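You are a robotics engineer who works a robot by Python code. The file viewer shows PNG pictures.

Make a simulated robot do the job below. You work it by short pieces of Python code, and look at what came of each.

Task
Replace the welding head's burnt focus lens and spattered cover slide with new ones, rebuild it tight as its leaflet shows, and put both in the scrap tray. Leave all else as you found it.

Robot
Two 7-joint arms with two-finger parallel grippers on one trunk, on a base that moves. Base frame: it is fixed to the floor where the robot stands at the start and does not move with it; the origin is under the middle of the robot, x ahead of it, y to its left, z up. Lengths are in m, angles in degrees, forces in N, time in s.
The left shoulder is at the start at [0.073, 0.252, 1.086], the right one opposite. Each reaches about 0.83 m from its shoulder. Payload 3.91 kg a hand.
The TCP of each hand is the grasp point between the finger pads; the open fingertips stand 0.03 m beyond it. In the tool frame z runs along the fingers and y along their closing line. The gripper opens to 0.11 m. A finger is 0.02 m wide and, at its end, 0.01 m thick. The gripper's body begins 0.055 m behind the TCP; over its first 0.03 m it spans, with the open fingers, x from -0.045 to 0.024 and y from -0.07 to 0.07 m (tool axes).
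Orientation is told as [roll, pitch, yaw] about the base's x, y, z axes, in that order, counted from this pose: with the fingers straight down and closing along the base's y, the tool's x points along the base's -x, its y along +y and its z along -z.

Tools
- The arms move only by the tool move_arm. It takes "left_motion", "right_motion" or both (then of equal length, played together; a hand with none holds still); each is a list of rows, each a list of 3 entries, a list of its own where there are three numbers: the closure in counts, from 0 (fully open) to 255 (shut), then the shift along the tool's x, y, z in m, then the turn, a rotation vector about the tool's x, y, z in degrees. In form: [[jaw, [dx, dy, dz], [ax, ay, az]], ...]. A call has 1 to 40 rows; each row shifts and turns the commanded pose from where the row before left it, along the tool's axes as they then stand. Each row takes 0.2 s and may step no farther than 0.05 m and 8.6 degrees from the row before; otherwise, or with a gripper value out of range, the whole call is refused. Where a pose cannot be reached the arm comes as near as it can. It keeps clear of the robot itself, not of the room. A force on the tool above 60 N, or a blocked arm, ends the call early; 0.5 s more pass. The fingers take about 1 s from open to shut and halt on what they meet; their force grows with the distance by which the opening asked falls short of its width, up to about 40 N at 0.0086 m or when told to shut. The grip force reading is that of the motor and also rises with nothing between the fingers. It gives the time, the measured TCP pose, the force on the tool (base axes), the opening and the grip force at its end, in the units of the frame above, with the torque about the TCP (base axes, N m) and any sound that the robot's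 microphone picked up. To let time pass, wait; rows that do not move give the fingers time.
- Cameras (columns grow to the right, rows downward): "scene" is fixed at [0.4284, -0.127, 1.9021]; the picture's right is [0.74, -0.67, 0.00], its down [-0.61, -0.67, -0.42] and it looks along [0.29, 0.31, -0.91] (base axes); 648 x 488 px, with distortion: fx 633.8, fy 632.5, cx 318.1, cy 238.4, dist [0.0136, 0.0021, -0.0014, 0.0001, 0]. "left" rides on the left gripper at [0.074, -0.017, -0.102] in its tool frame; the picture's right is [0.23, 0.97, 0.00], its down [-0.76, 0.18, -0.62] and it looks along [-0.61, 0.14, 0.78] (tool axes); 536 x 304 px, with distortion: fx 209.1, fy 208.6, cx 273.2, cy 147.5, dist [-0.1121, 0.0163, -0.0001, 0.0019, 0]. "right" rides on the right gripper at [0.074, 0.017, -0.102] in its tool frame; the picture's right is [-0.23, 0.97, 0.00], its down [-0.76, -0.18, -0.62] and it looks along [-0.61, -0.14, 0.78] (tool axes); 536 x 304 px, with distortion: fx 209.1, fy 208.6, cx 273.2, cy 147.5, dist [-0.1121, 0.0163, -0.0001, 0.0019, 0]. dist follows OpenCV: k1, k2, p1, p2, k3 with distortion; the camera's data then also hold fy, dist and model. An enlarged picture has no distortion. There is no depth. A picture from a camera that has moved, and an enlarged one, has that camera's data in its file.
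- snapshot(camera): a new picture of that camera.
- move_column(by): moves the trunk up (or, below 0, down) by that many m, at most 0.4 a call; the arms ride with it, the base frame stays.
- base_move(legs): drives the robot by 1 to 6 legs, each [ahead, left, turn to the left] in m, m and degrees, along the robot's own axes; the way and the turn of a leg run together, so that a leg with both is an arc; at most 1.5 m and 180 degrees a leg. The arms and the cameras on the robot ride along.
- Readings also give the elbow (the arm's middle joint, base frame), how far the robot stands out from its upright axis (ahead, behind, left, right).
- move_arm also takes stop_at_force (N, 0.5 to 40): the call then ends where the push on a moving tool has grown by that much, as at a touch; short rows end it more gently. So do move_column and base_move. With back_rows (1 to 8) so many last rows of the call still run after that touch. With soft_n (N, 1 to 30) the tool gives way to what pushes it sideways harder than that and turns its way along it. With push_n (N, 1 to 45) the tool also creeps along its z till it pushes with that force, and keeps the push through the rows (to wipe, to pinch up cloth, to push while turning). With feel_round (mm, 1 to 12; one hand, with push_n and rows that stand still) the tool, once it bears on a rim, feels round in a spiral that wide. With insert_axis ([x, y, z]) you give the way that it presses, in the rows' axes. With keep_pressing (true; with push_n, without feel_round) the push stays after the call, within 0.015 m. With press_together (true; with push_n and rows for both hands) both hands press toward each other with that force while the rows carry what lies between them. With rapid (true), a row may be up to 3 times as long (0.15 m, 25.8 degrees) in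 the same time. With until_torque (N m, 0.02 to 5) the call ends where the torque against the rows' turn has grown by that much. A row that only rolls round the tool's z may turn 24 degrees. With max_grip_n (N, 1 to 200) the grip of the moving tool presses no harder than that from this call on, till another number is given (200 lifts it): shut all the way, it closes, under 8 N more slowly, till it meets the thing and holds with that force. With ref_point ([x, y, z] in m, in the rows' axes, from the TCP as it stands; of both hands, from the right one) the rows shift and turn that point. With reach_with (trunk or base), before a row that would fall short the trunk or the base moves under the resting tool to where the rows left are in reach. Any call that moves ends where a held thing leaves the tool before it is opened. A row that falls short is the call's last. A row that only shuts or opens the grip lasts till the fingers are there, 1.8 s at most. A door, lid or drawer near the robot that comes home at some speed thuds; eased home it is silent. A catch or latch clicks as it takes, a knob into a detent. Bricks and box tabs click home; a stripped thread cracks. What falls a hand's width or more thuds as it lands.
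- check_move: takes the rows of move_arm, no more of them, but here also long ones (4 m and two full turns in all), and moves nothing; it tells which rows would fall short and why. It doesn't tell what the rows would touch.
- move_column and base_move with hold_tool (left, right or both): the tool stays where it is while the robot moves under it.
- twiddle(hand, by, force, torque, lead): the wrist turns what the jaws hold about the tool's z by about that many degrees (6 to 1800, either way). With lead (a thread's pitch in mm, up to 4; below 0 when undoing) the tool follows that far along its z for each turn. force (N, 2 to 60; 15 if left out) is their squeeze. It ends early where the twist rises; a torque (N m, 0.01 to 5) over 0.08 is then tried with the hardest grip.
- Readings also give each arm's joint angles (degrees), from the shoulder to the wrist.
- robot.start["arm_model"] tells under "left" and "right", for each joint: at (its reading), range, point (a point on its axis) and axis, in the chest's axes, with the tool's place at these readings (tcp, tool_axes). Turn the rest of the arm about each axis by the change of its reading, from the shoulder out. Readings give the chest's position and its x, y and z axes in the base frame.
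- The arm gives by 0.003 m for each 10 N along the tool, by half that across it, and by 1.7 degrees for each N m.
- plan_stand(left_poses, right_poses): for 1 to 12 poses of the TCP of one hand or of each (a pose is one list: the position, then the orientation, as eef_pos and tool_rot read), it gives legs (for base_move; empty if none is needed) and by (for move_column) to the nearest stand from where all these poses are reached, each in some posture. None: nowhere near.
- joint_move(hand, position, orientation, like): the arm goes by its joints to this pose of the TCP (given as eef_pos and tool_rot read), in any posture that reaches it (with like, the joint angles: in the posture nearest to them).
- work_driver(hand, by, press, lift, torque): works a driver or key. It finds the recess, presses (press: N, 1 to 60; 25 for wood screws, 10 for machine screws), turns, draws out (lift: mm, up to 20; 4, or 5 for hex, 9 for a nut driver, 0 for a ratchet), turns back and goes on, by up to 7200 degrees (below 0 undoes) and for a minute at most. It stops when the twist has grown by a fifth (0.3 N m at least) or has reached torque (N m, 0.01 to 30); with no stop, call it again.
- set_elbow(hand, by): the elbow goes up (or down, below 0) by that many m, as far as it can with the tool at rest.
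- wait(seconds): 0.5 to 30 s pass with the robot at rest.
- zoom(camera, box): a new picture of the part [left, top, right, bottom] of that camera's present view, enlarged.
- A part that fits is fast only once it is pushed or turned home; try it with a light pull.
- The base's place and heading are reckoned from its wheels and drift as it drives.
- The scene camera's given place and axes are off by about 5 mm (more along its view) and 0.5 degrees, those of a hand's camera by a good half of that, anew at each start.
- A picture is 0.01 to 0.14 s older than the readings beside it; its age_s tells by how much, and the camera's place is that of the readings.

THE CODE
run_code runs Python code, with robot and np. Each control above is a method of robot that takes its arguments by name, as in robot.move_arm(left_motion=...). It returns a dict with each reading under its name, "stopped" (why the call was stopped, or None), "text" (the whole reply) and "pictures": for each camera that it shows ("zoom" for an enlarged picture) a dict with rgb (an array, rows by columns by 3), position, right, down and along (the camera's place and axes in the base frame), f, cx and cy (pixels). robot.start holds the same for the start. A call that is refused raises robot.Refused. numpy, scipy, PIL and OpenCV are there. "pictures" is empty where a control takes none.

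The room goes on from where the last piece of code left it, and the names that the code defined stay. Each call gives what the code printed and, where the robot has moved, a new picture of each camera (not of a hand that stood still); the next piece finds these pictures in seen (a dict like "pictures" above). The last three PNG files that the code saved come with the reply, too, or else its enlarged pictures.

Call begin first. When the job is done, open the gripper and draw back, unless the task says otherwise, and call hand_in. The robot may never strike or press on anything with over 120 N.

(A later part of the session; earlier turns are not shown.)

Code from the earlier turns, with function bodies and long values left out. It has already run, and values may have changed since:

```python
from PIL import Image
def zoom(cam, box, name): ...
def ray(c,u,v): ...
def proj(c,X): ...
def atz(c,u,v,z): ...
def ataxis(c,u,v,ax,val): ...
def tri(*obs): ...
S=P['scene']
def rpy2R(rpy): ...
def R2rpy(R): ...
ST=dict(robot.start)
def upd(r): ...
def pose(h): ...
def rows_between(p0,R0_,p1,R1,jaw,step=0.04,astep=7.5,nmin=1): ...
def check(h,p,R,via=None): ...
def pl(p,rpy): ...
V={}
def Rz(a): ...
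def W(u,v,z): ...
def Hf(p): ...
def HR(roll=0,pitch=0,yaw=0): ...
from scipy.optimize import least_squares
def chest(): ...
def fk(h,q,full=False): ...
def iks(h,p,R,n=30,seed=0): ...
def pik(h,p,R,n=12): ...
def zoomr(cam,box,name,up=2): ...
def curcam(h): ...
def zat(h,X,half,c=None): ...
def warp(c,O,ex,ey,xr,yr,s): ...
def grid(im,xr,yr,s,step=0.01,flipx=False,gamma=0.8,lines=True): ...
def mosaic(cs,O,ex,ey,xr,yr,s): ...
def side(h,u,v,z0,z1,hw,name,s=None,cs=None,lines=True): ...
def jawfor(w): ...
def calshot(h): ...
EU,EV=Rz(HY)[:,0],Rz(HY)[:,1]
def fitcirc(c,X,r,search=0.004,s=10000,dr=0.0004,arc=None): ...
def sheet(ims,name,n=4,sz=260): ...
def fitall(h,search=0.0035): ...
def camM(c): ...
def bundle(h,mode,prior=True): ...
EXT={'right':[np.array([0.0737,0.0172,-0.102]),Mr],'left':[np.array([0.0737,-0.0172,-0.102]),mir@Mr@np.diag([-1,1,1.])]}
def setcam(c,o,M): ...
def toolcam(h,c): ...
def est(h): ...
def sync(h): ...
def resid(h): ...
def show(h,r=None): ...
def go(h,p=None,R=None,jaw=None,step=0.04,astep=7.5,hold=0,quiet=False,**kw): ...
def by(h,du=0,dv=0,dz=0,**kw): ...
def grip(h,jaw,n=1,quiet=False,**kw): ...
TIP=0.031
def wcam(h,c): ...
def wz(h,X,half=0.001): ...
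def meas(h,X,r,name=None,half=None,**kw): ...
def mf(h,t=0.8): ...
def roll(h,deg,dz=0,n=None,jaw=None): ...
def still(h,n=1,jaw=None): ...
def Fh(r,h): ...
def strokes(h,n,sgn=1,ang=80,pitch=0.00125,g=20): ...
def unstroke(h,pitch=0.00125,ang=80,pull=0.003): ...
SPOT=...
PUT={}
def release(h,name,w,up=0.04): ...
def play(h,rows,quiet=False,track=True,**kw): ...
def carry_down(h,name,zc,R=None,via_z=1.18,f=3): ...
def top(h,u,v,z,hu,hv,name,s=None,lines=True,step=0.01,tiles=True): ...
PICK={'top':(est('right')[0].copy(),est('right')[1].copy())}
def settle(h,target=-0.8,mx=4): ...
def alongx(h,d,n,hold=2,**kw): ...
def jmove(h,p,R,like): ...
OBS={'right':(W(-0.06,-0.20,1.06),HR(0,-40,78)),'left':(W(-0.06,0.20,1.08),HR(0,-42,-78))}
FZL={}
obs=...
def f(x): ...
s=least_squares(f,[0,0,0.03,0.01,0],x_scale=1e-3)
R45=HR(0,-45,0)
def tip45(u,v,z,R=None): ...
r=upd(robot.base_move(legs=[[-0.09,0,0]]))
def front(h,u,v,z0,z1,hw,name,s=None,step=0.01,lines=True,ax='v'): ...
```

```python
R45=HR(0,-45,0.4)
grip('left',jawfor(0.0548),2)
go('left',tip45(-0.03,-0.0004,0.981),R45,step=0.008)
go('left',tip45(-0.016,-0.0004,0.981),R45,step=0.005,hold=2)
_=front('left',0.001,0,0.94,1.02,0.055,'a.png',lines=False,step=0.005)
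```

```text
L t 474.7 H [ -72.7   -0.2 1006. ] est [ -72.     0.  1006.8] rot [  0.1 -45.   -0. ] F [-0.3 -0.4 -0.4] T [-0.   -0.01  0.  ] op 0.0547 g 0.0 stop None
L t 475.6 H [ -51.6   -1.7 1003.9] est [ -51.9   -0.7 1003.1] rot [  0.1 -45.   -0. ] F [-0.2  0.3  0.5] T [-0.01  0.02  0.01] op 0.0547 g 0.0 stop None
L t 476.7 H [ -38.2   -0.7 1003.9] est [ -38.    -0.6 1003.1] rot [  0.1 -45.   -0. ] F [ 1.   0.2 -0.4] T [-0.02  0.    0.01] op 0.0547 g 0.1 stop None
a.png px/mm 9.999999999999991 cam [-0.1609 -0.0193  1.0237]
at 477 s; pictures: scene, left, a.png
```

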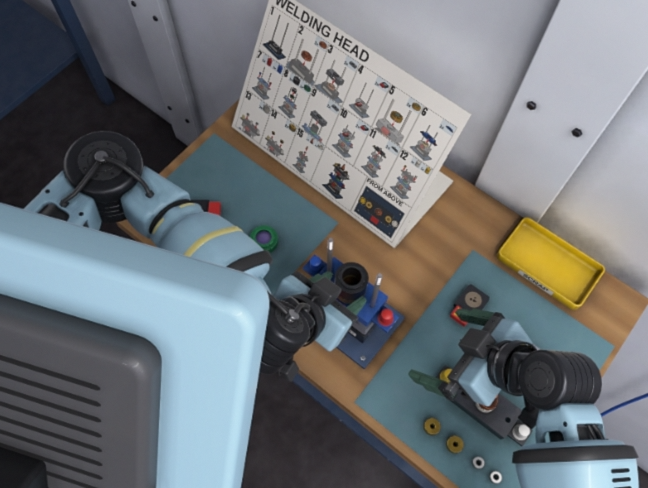

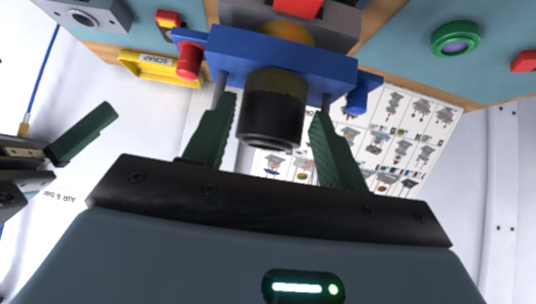

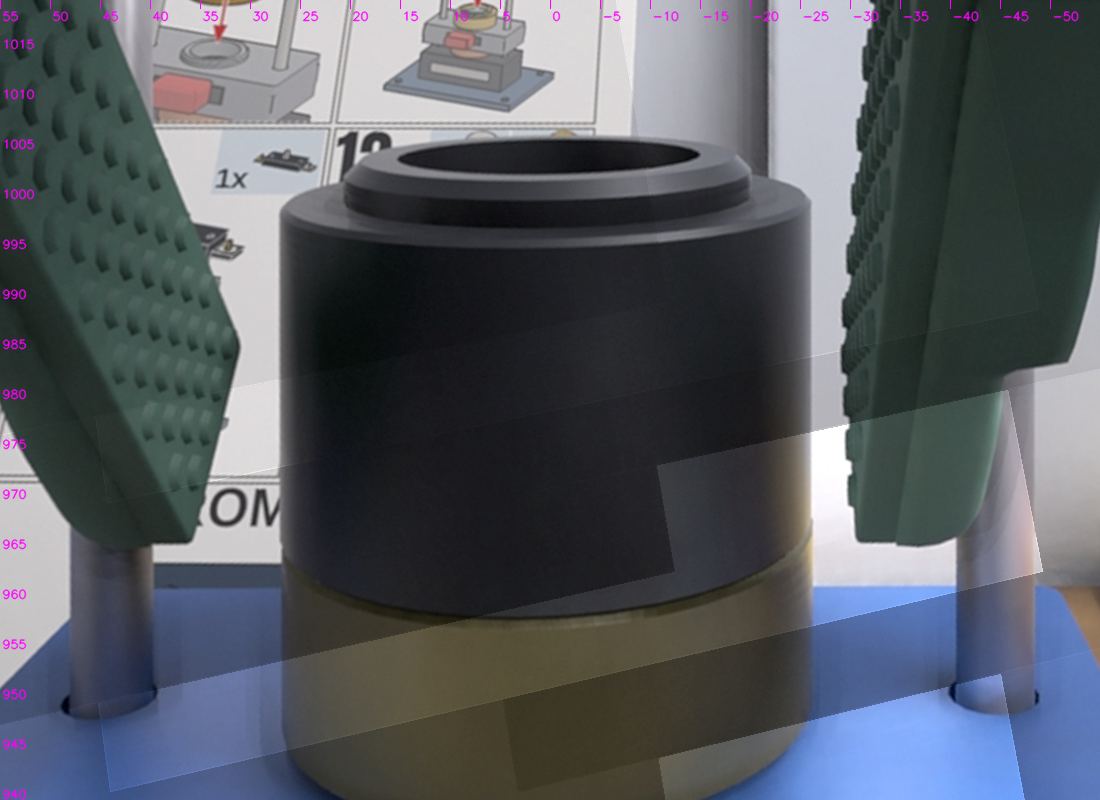

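```python
r=go('left',tip45(0.004,-0.0002,0.980),R45,step=0.002,stop_at_force=3,hold=2)
_=front('left',0.001,0,0.94,1.02,0.055,'a.png',lines=False,step=0.005)
_=front('right',-0.015,0,0.94,1.02,0.055,'b.png',ax='u',lines=False,step=0.005)
```

```text
L t 479.5 H [ -16.8    0.3 1001. ] est [ -17.9   -0.3 1001.7] rot [  0.1 -45.   -0. ] F [1.  0.5 0.8] T [-0.   -0.03  0.03] op 0.0547 g 0.0 stop None
a.png px/mm 9.999999999999991 cam [-0.1407 -0.019   1.0224]
b.png px/mm 9.999999999999991 cam [-0.0172 -0.3031  1.0409]
at 480 s; pictures: scene, left, a.png, b.png
```

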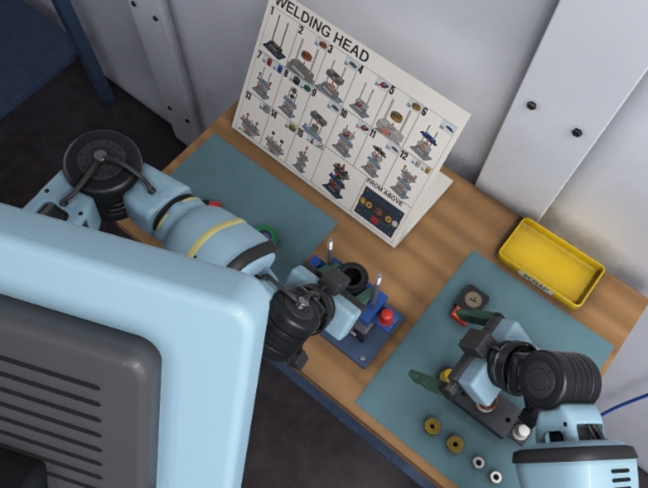

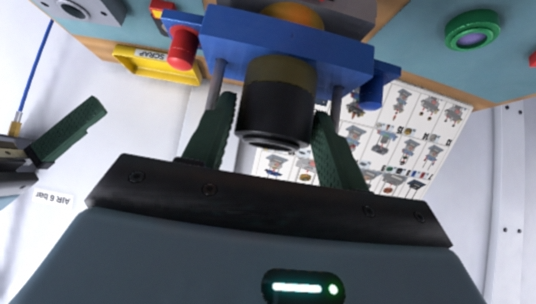

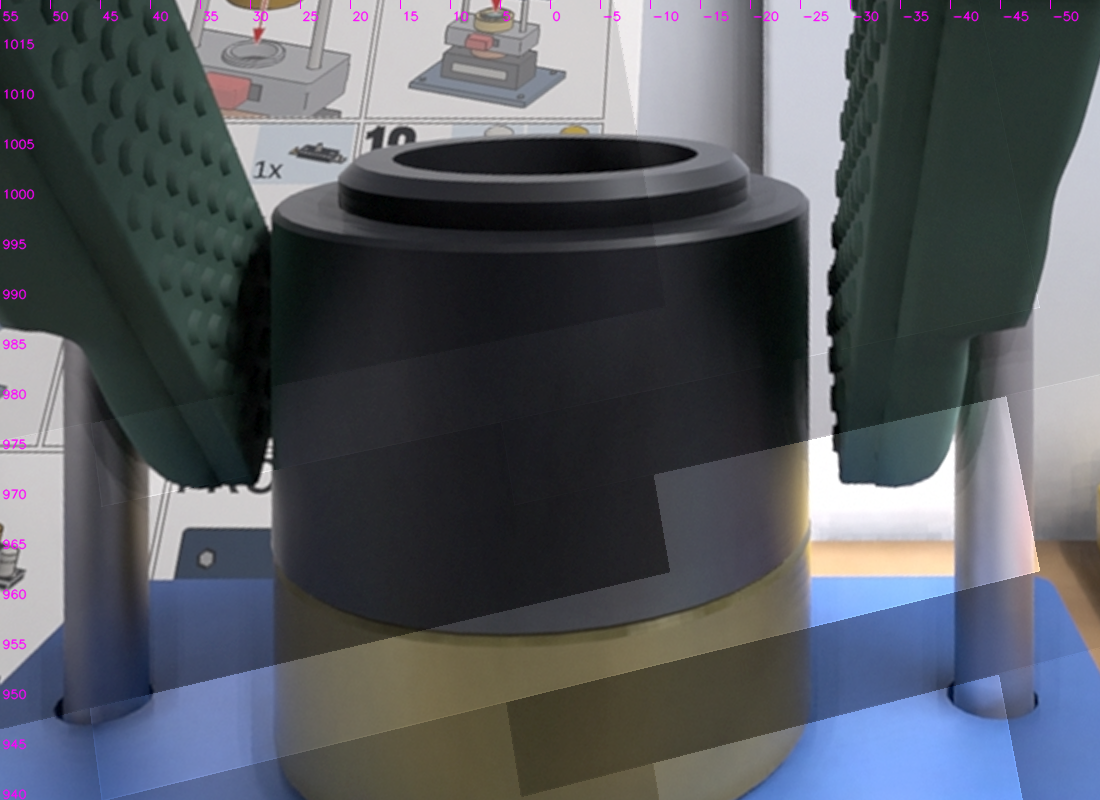

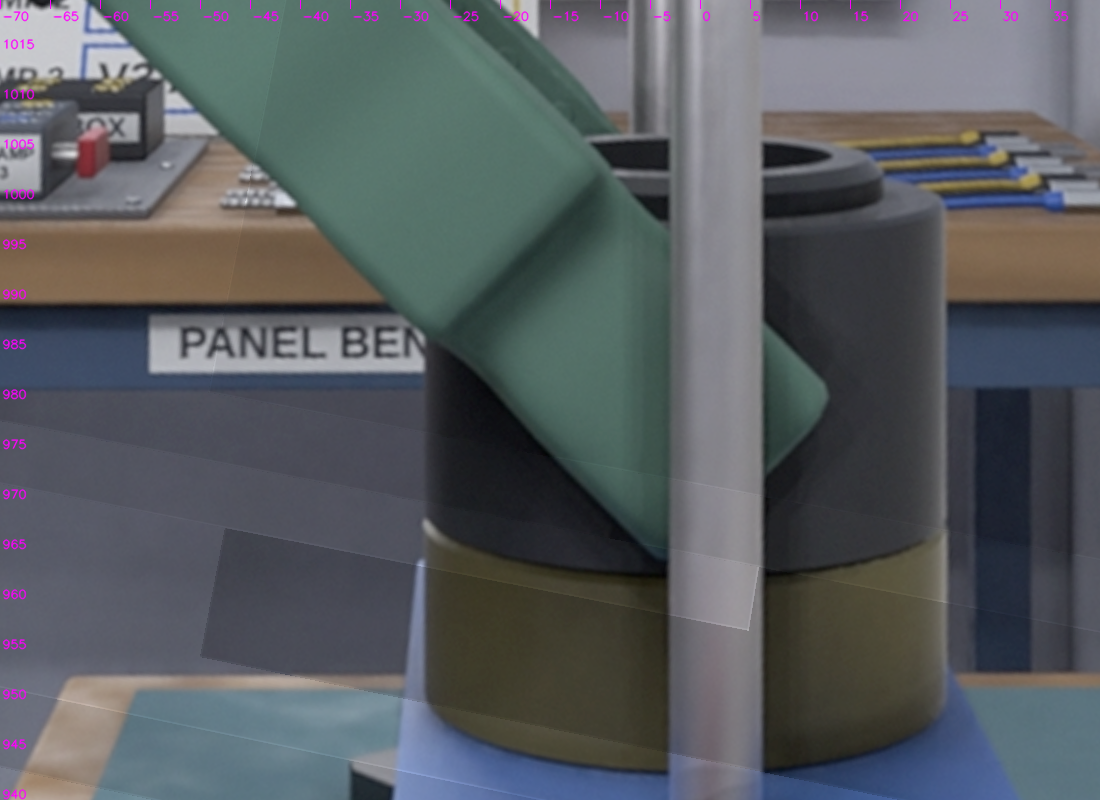

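```python
grip('left',255,2,max_grip_n=20)
PICK['spacer']=(est('left')[0].copy(),est('left')[1].copy())
V['sp_in_front']=front('left',0.001,0,0.94,1.02,0.055,'c.png',lines=False,step=0.005)
r=by('left',dz=0.014,step=0.002,stop_at_force=6,hold=2)
_=front('left',0.001,0,0.94,1.02,0.055,'a.png',lines=False,step=0.005)
_=front('right',-0.015,0,0.94,1.02,0.055,'b.png',ax='u',lines=False,step=0.005)
```

```text
L t 480.3 H [ -16.7    0.3 1001.2] est [ -17.9   -0.3 1001.7] rot [ -0.1 -44.9   0.4] F [ 0.7 -0.9  0.4] T [-0.03 -0.03  0.  ] op 0.0517 g 19.8 stop None
c.png px/mm 9.999999999999991 cam [-0.1407 -0.019   1.0224]
L t 482.3 H [ -17.    -0.5 1015.5] est [ -17.9   -0.3 1015.6] rot [  0.  -44.9   0.3] F [-0.   0.7 -1.1] T [0.03 0.06 0.02] op 0.0517 g 19.5 stop None
a.png px/mm 9.999999999999991 cam [-0.1408 -0.019   1.0363]
b.png px/mm 9.999999999999991 cam [-0.0172 -0.3031  1.0409]
at 482 s; pictures: scene, left, c.png, a.png, b.png
```

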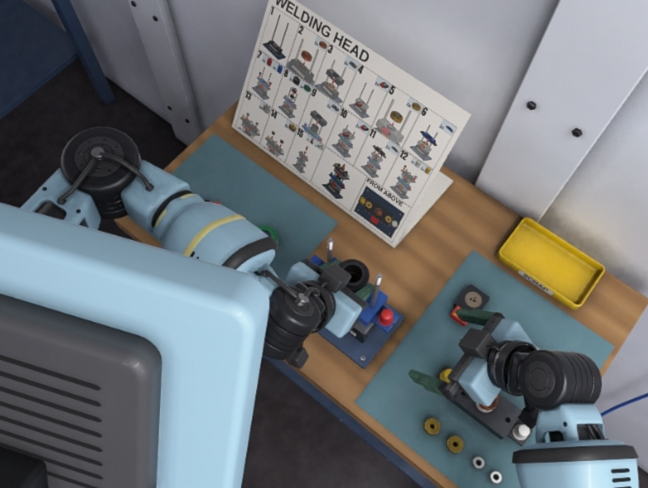

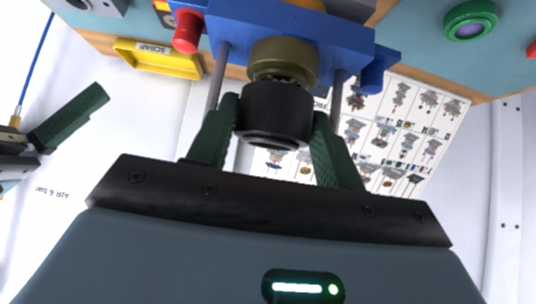

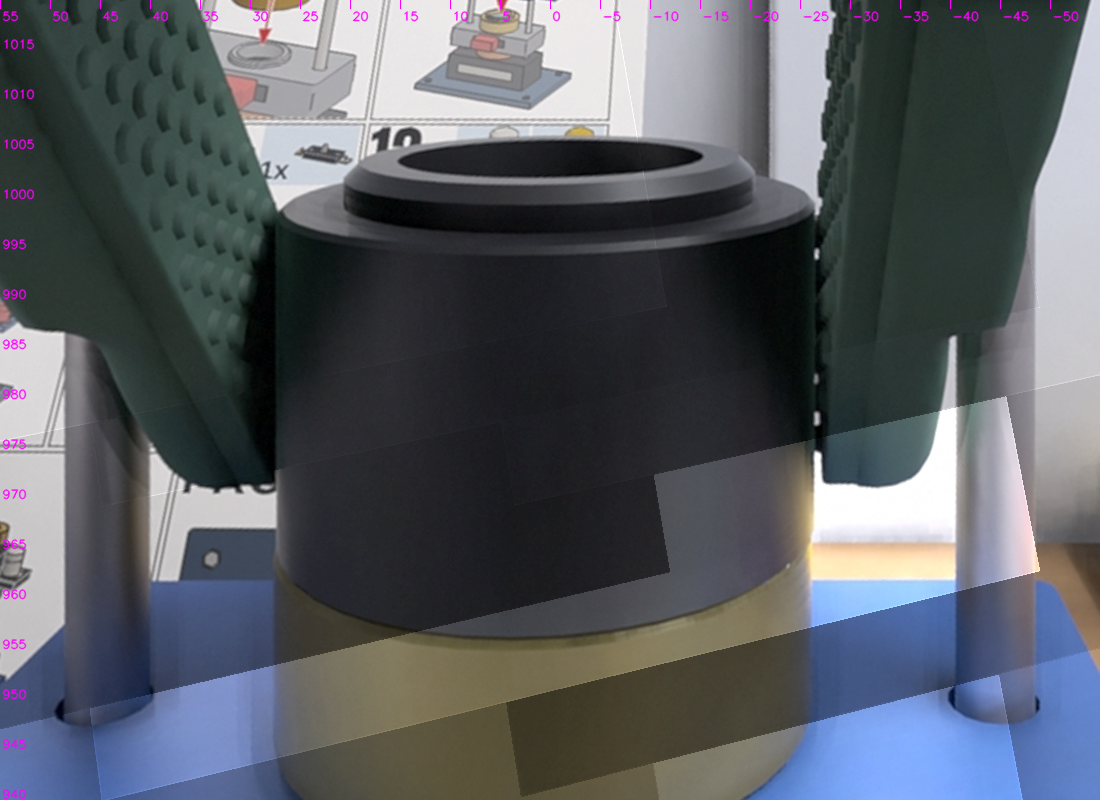

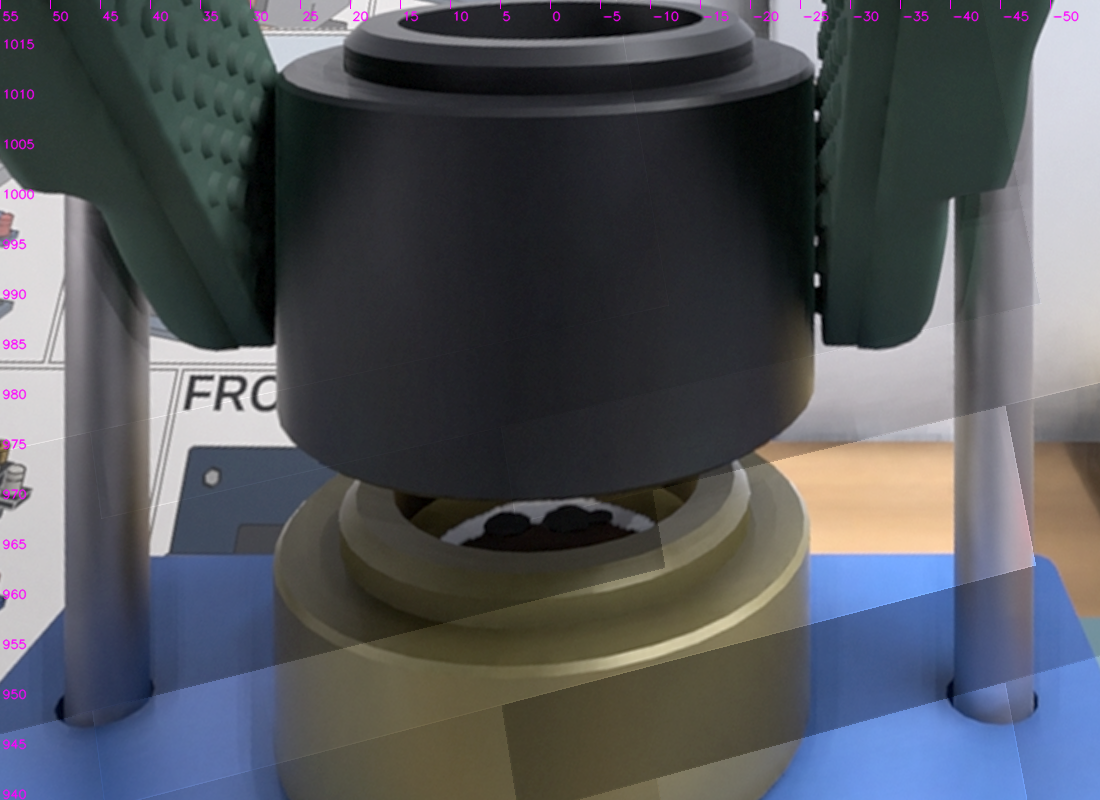

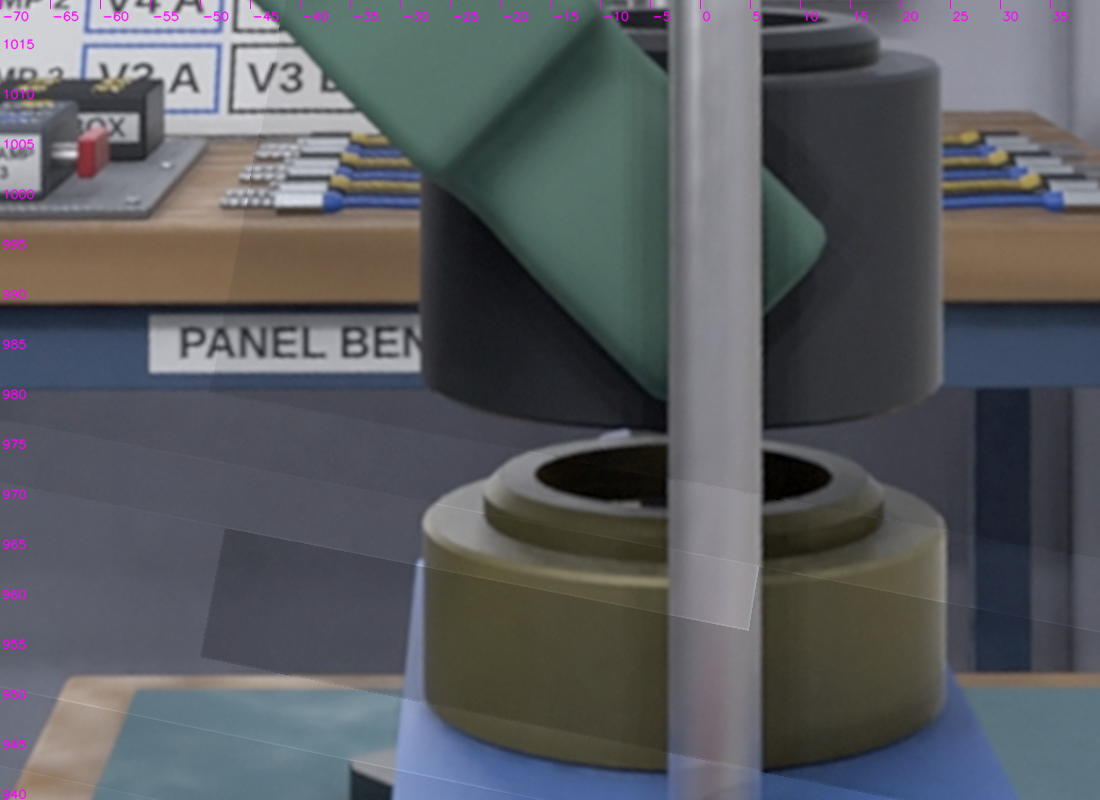

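```python
print('lens',Hf(atz(S,263.3,235.5,0.843)),'slide glass',Hf(atz(S,194,210,0.833)),'handle',Hf(atz(S,214.5,209.5,0.837)))
r=by('left',du=-0.03,step=0.004,stop_at_force=4)
if not r['stopped']:
    by('left',du=-0.05,dz=0.01,step=0.015,quiet=True)
    go('left',tip45(-0.075,0.16,1.005),R45,step=0.025,quiet=True)
    go('left',tip45(0.0,0.29,0.96),R45,step=0.025,quiet=True)
    go('left',tip45(0.064,0.29,0.90),R45,step=0.02,hold=2); print(ST['left_joint angles'])
    _=top('left',0.04,0.29,0.821,0.10,0.15,'a.png',tiles=False)
```

```text
lens [0.0179 0.2135 0.843 ] slide glass [-0.0226  0.3545  0.833 ] handle [0.0018 0.3233 0.837 ]
L t 484.4 H [ -47.    -0.2 1015.7] est [ -47.7   -0.3 1015.4] rot [  0.  -44.9   0.3] F [ 0.   0.3 -1.4] T [-0.03  0.02  0.01] op 0.0517 g 19.5 stop None
L t 491.1 H [ 42.6 291.4 922.5] est [ 42.3 290.4 922.1] rot [  0.  -44.9   0.3] F [-0.7 -0.4  0. ] T [0.05 0.02 0.01] op 0.0517 g 19.7 stop None
[102.3, 56.2, -104.8, 110.1, 31.0, -53.6, 79.5]
a.png px/mm 3.3333333333333335
at 491 s; pictures: scene, left, a.png
```

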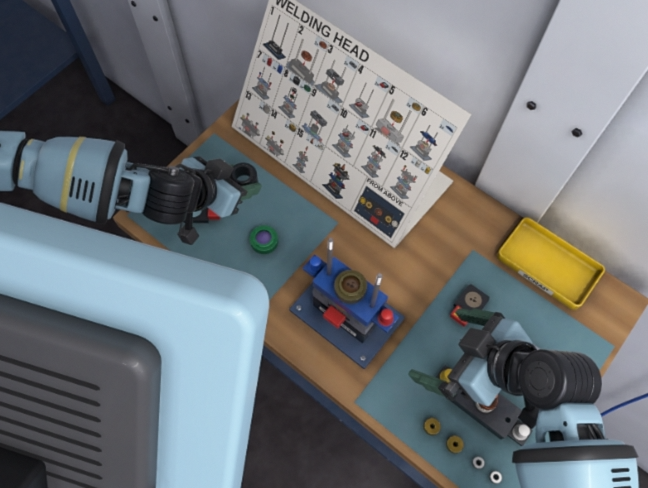

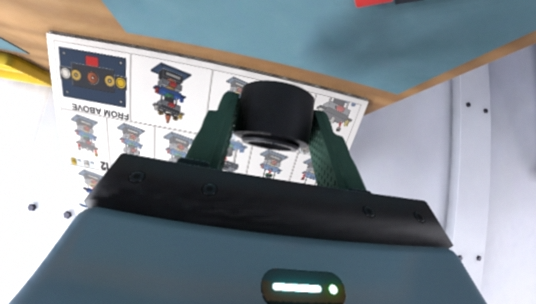

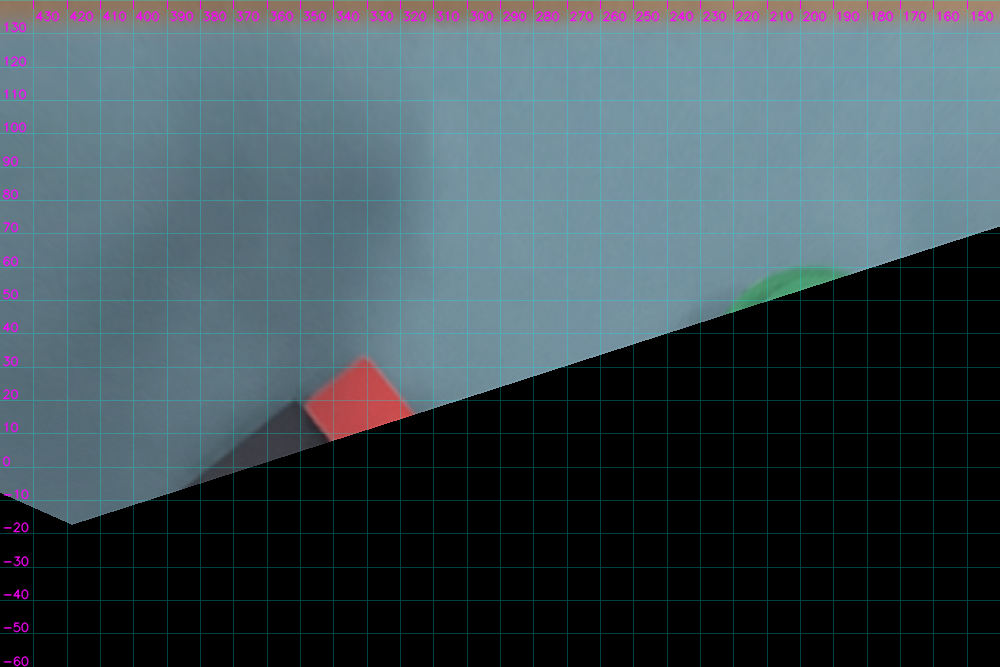

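```python
go('left',tip45(0.084,0.285,0.87),R45,step=0.015,quiet=True)
go('left',tip45(0.084,0.285,0.846),R45,step=0.008,hold=2)
r=by('left',dz=-0.022,step=0.0015,stop_at_force=3)
if r['stopped']:
    settle('left',-0.4)
    PUT['spacer']=(est('left')[0].copy(),est('left')[1].copy())
    grip('left',jawfor(0.066),2,quiet=True)
    by('left',du=-0.02,dz=0.04,step=0.01)
    go('left',tip45(0.0,0.27,0.95),R45,step=0.025)
```

```text
L t 493.2 H [ 63.1 285.3 868.2] est [ 62.2 284.9 868. ] rot [  0.  -44.9   0.3] F [-0.6  0.1 -0.8] T [0.03 0.05 0.02] op 0.0517 g 19.0 stop None
L t 496.1 H [ 61.6 284.1 853.5] est [ 62.2 284.9 853.5] rot [ -0.1 -44.9   0.4] F [-0.2 -0.2  0.1] T [-0.02  0.04 -0.06] op 0.0517 g 19.3 stop stopped in row 12 (left hand): the force on the tool changed by as much as was asked; the commanded pose now lies on the row's line, as far along as the tool got
settled [-0.4838  0.2911  0.41  ] 0
L t 498.8 H [ 41.  283.8 893.2] est [ 41.8 284.8 893.4] rot [  0.5 -45.4   0.1] F [-0.2 -0.1 -0.5] T [0.02 0.01 0.01] op 0.0665 g 0.1 stop None
L t 500.2 H [-22.7 269.3 972.1] est [-22.4 269.7 971.7] rot [  0.4 -45.3   0.2] F [ 0.3 -0.1  0. ] T [-0.03 -0.04  0.  ] op 0.0665 g 0.1 stop None
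at 500 s; pictures: scene, left
```

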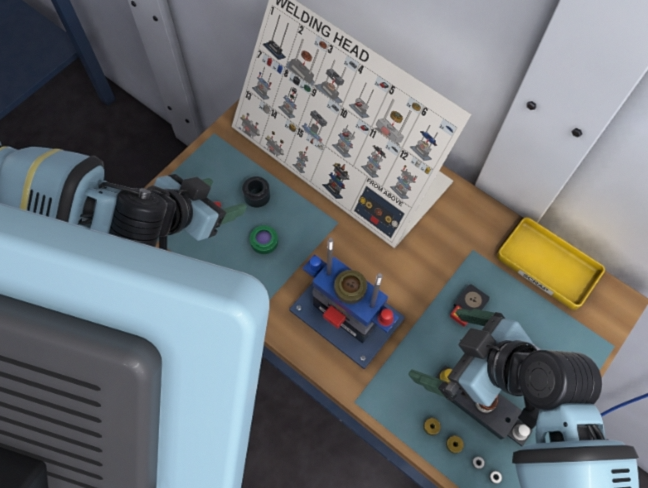

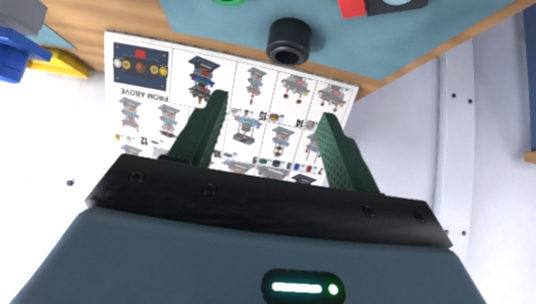

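```python
OBS['left']=(W(0.0,0.18,1.01),HR(0,-40,-90))
go('left',*OBS['left'],jaw=0,hold=1); print(ST['left_joint angles'])
go('right',tip45(-0.07,-0.16,1.03),R45,jaw=jawfor(0.0548)); print(ST['right_joint angles'])
go('right',tip45(-0.06,0.0,1.01),R45,quiet=True)
go('right',tip45(-0.05,0.0,0.975),R45,step=0.015,quiet=True)
go('right',tip45(-0.035,-0.0004,0.965),R45,step=0.006,hold=2); print(ST['right_joint angles'])
_=front('right',0.0,0,0.93,1.0,0.055,'a.png',lines=False,step=0.005)
_=front('left',-0.015,0,0.93,1.0,0.055,'b.png',ax='u',lines=False,step=0.005)
```

```text
L t 503.4 H [   1.2  179.9 1011.8] est [   0.3  180.2 1010.4] rot [  0.4 -40.1 -89.9] F [-0.3  0.2 -0.1] T [0.   0.   0.01] op 0.1099 g 0.0 stop None
[109.9, 49.3, -96.8, 92.3, 123.3, -58.1, -58.8]
R t 506.3 H [ -90.2 -159.1 1050.6] est [ -91.3 -159.8 1051.5] rot [ -0.2 -45.1   0.4] F [0.5 0.1 0.4] T [ 0.01  0.01 -0.06] op 0.0544 g 0.1 stop None
[94.7, 44.8, -76.3, 141.1, 39.3, -100.5, 85.9]
R t 509.8 H [-56.8   0.3 985.5] est [-56.9  -0.4 986.7] rot [ -0.2 -45.1   0.5] F [-0.4 -0.7  0.2] T [-0.02  0.02  0.  ] op 0.0544 g 0.1 stop None
[94.7, 15.0, -89.2, 116.1, 30.2, -100.2, 94.9]
a.png px/mm 10.0 cam [-0.1822  0.0157  1.0071]
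b.png px/mm 10.0 cam [-0.0177  0.3009  1.0417]
at 510 s; pictures: scene, right, left, a.png, b.png
```

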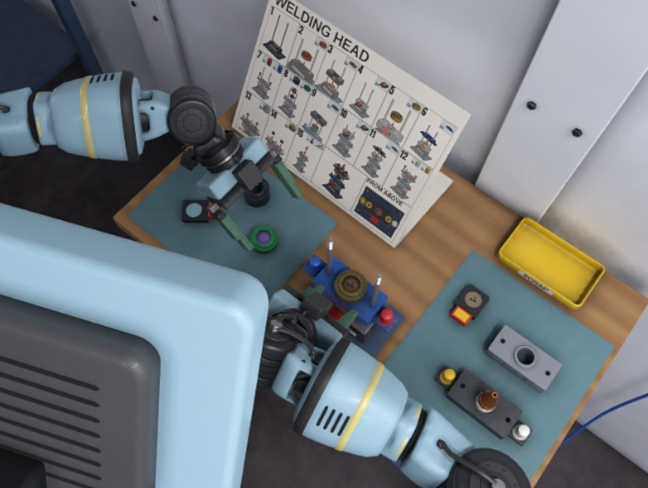

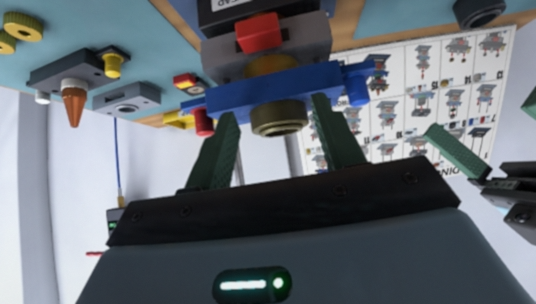

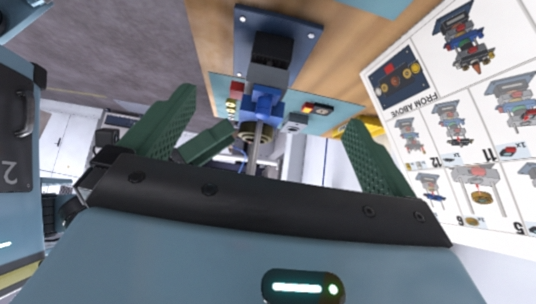

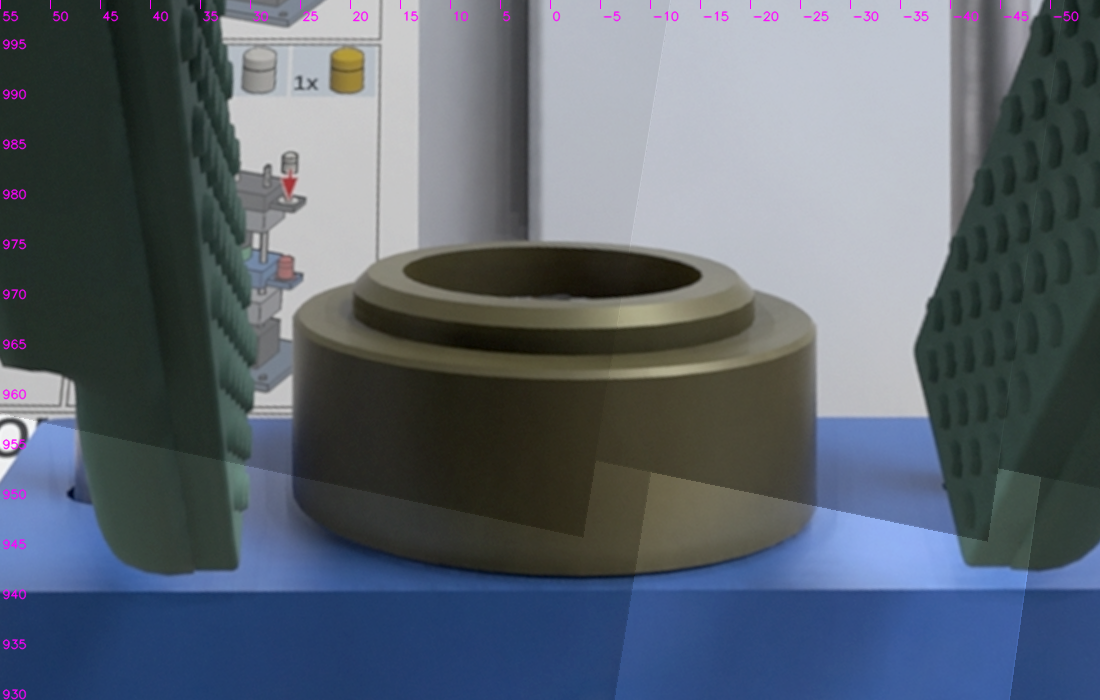

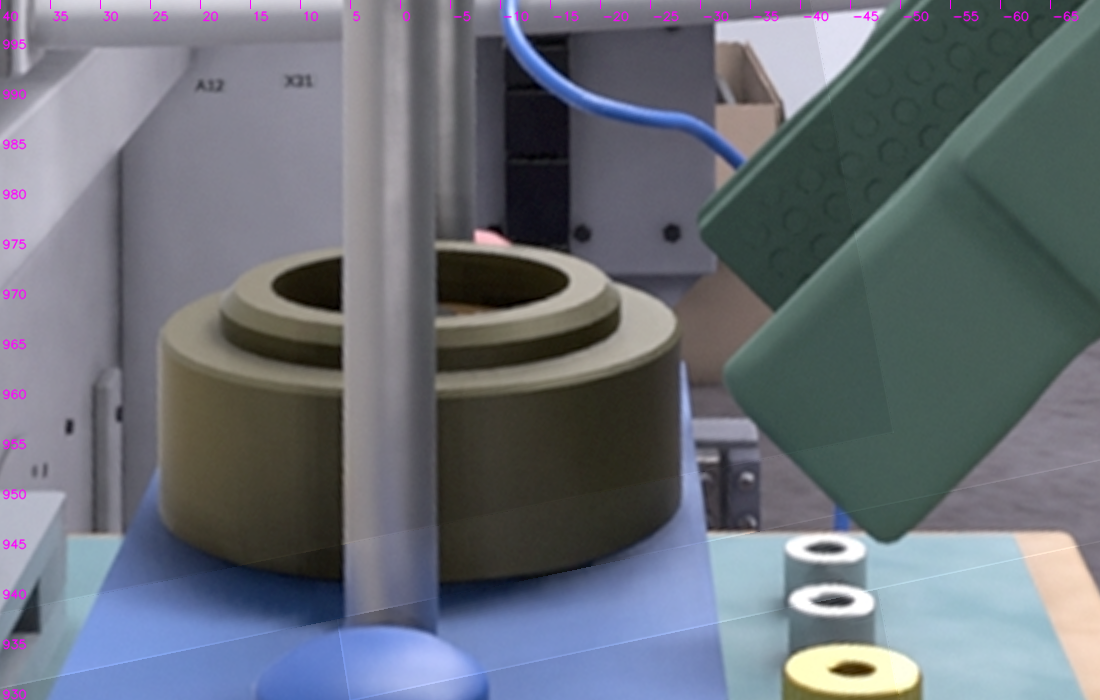

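```python
r=go('right',tip45(0.004,-0.0003,0.9635),R45,step=0.002,stop_at_force=3,hold=2)
_=front('right',0.0,0,0.93,1.0,0.055,'c.png',lines=False,step=0.005)
if not r['stopped']:
    grip('right',255,2,max_grip_n=20)
    r=by('right',dz=0.016,step=0.002,stop_at_force=6,hold=2)
    _=front('right',0.0,0,0.93,1.0,0.055,'a.png',lines=False,step=0.005)
    _=front('left',-0.015,0,0.93,1.0,0.055,'b.png',ax='u',lines=False,step=0.005)
```

```text
R t 514.4 H [-17.8   0.6 985.7] est [-17.9  -0.2 985.4] rot [ -0.2 -45.1   0.4] F [-1.2  1.  -0.3] T [0.   0.01 0.01] op 0.0544 g 0.0 stop None
c.png px/mm 10.0 cam [-0.1432  0.0159  1.0059]
R t 515.2 H [-17.8   0.6 985.7] est [-17.9  -0.2 985.4] rot [ -0.3 -45.1   0.5] F [-0.7 -1.   0.2] T [-0.05  0.03 -0.01] op 0.0513 g 18.2 stop None
R t 517.4 H [ -18.     0.  1001.2] est [ -17.9   -0.2 1001.4] rot [ -0.2 -45.1   0.4] F [ 0.6 -0.6 -0.1] T [-0.03 -0.02 -0.01] op 0.0513 g 18.3 stop None
a.png px/mm 10.0 cam [-0.1432  0.0159  1.0218]
b.png px/mm 10.0 cam [-0.0177  0.3009  1.0417]
at 517 s; pictures: scene, right, c.png, a.png, b.png
```

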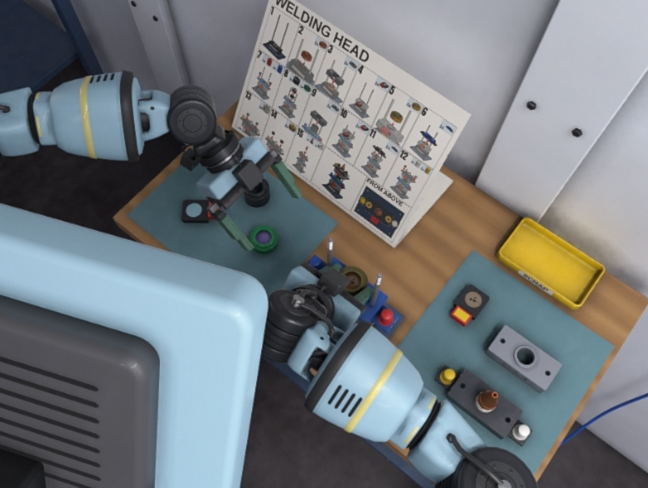

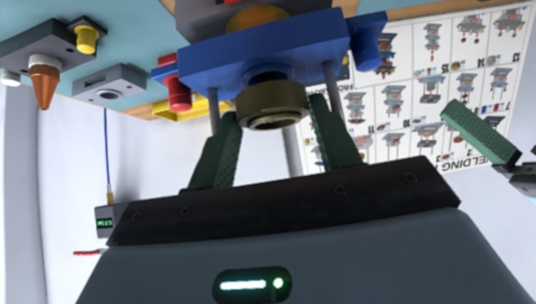

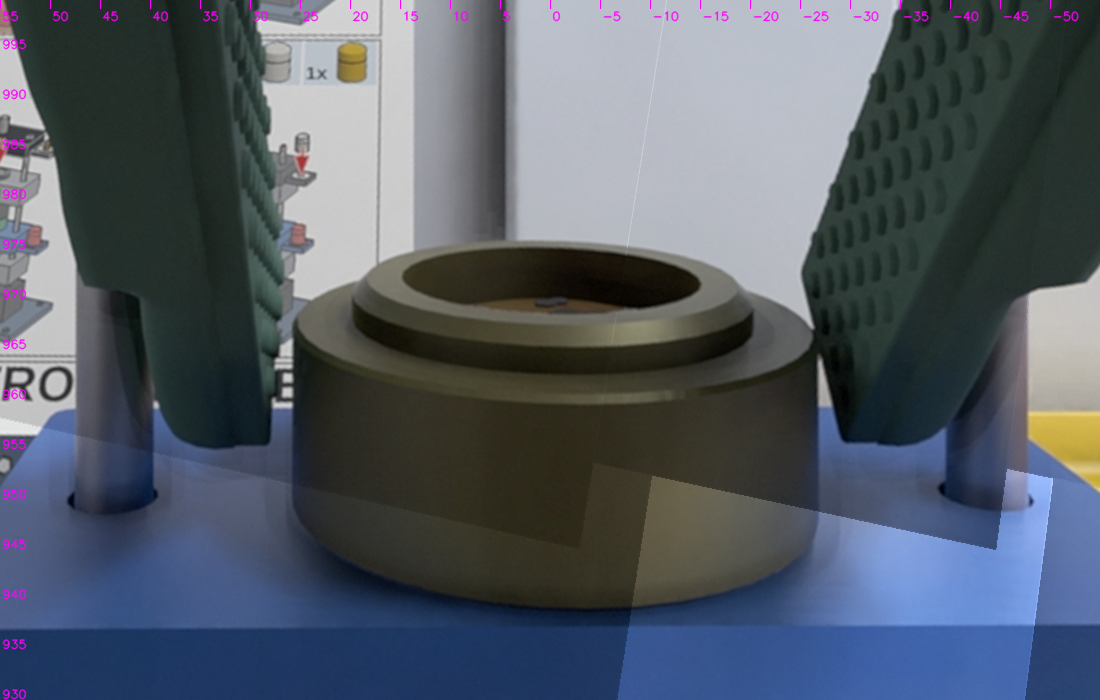

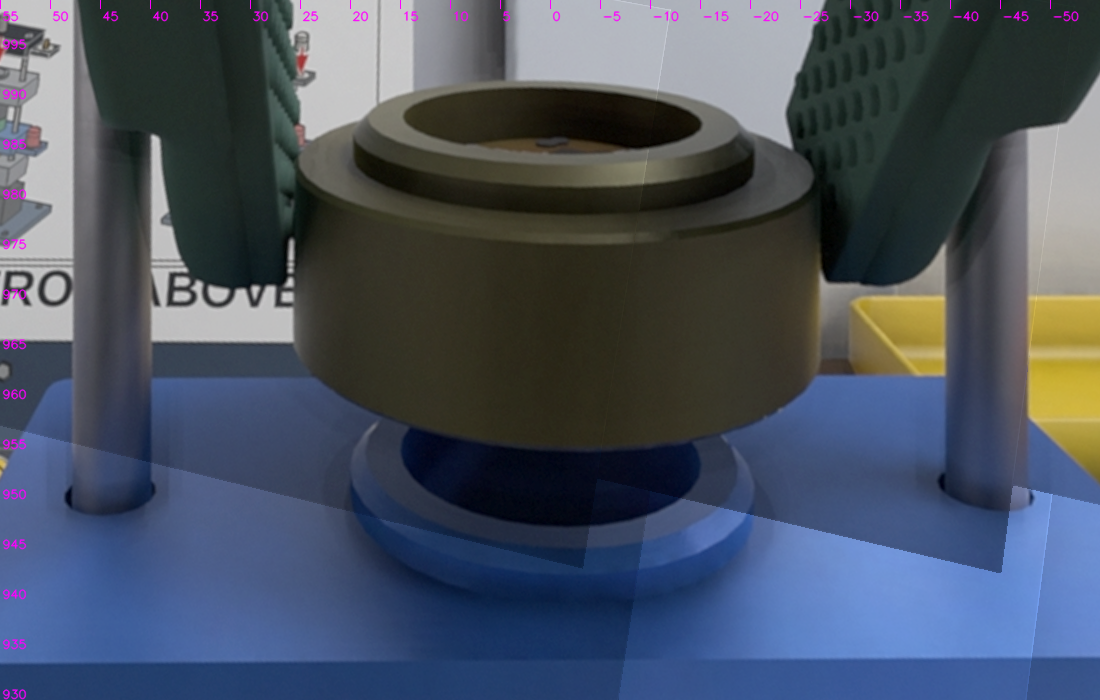

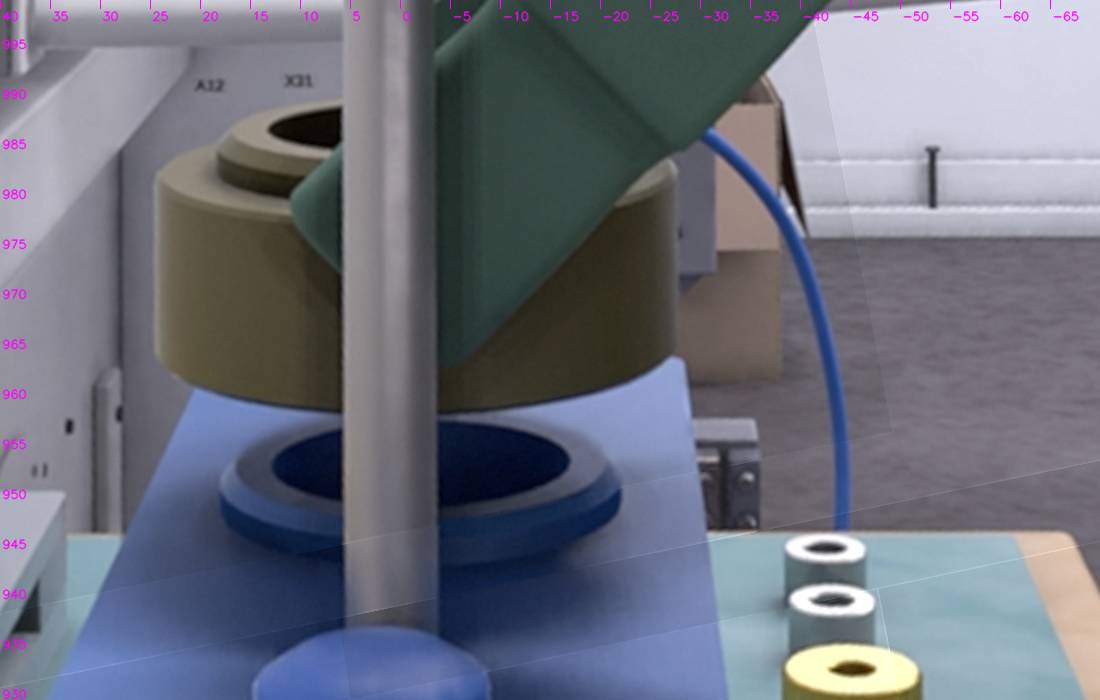

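```python
r=by('right',du=-0.03,step=0.004,stop_at_force=4)
SPOT['olens']=(-0.062,-0.158)
if not r['stopped']:
    by('right',du=-0.05,dz=0.005,step=0.015,quiet=True)
    go('right',tip45(-0.075,-0.158,0.97),R45,step=0.025); print(ST['right_joint angles'])
    go('right',tip45(-0.058,-0.158,0.88),R45,step=0.02,quiet=True)
    go('right',tip45(-0.058,-0.158,0.846),R45,step=0.008,hold=2); print(ST['right_joint angles'])
    r=by('right',dz=-0.022,step=0.0015,stop_at_force=3)
    if r['stopped']:
        settle('right',-0.4)
        PUT['olens']=(est('right')[0].copy(),est('right')[1].copy())
        grip('right',jawfor(0.064),2,quiet=True)
        by('right',du=-0.005,dz=0.05,step=0.01)
```

```text
R t 519.5 H [ -48.9    0.4 1000.1] est [ -47.9   -0.2 1001.1] rot [ -0.2 -45.1   0.4] F [-0.1  0.6 -0.9] T [-0.03  0.02 -0.01] op 0.0513 g 18.7 stop None
R t 522.7 H [ -98.  -159.8  991.9] est [ -96.6 -158.3  991.4] rot [  0.4 -44.8   0. ] F [-0.3 -1.4 -0.9] T [ 0.01 -0.01 -0.01] op 0.0513 g 19.0 stop None
[93.0, 46.1, -89.0, 140.5, 29.1, -94.0, 91.7]
R t 525.7 H [ -80.8 -158.8  869.2] est [ -80.2 -157.9  868.1] rot [  0.4 -44.8   0. ] F [-0.1 -0.3 -0.6] T [0.02 0.04 0.  ] op 0.0513 g 18.4 stop None
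[81.9, 43.9, -98.4, 127.2, 11.0, -81.7, 94.7]
R t 528.4 H [ -81.5 -157.7  856.3] est [ -80.3 -157.9  856.3] rot [  0.2 -44.9   0.3] F [-0.4 -0.6 -0.3] T [-0.05 -0.   -0.02] op 0.0513 g 18.0 stop stopped in row 11 (right hand): the force on the tool changed by as much as was asked; the commanded pose now lies on the row's line, as far along as the tool got
settled [ 0.1487 -0.3747  0.35  ] 0
R t 531.4 H [ -85.6 -158.1  906.4] est [ -85.4 -158.1  906.4] rot [  0.2 -44.9   0.5] F [ 0.3 -0.1 -0.7] T [-0.01  0.02  0.03] op 0.0639 g 0.0 stop None
at 531 s; pictures: scene, right
```

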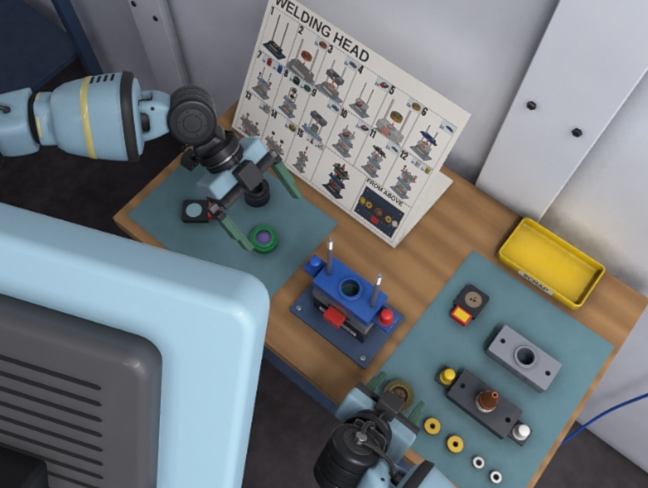

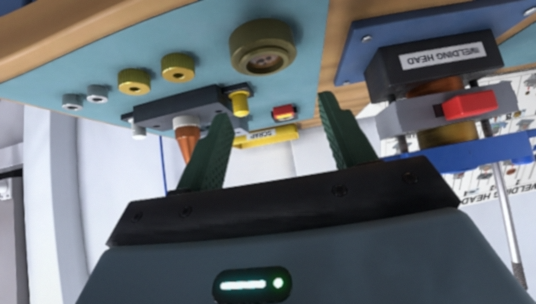

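```python
go('right',tip45(-0.06,-0.19,1.0),R45,quiet=True)
go('right',*OBS['right'],jaw=0,hold=1); print(ST['right_joint angles'])
go('left',W(0.0,0.22,1.0),HR(0,-20,-10),jaw=jawfor(0.066)); print(ST['left_joint angles'])
go('left',W(0.01,0.213,0.93),HR(0,-10,0),hold=2)
Xf,rr,z=meas('left',W(0.018,0.2135,0.843),0.015,'a.png',search=0.006)
V['newslide0']=top('left',-0.01,0.345,0.833,0.05,0.05,'b.png')
```

```text
R t 535.5 H [  -0.  -178.7 1009.5] est [  -0.2 -179.5 1009.9] rot [  0.3 -39.9  89.9] F [ 0.2  0.6 -0.2] T [-0.01 -0.01  0.01] op 0.1093 g 0.0 stop None
[101.6, 50.3, -84.4, 92.9, 116.5, -63.8, -55.2]
L t 538.1 H [   1.2  218.6 1001.1] est [   0.2  219.8 1000. ] rot [  0.1 -20.1  -9.6] F [-0.4 -0.4  0.2] T [ 0.01  0.01 -0.01] op 0.066 g 0.1 stop None
[131.7, 44.3, -119.9, 109.9, 81.8, -59.5, 57.5]
L t 539.0 H [  9.  212.3 930.8] est [ 10.1 212.7 930.3] rot [ -0.  -10.2   0.2] F [-0.6 -1.1 -0.1] T [-0.01 -0.05 -0.04] op 0.066 g 0.0 stop None
circle at H [ 13.05 208.52 843.  ] r 14.8 rel. TCP [  2.94  -4.2  -87.25]
b.png px/mm 8.0
at 539 s; pictures: scene, right, left, a.png, b.png
```

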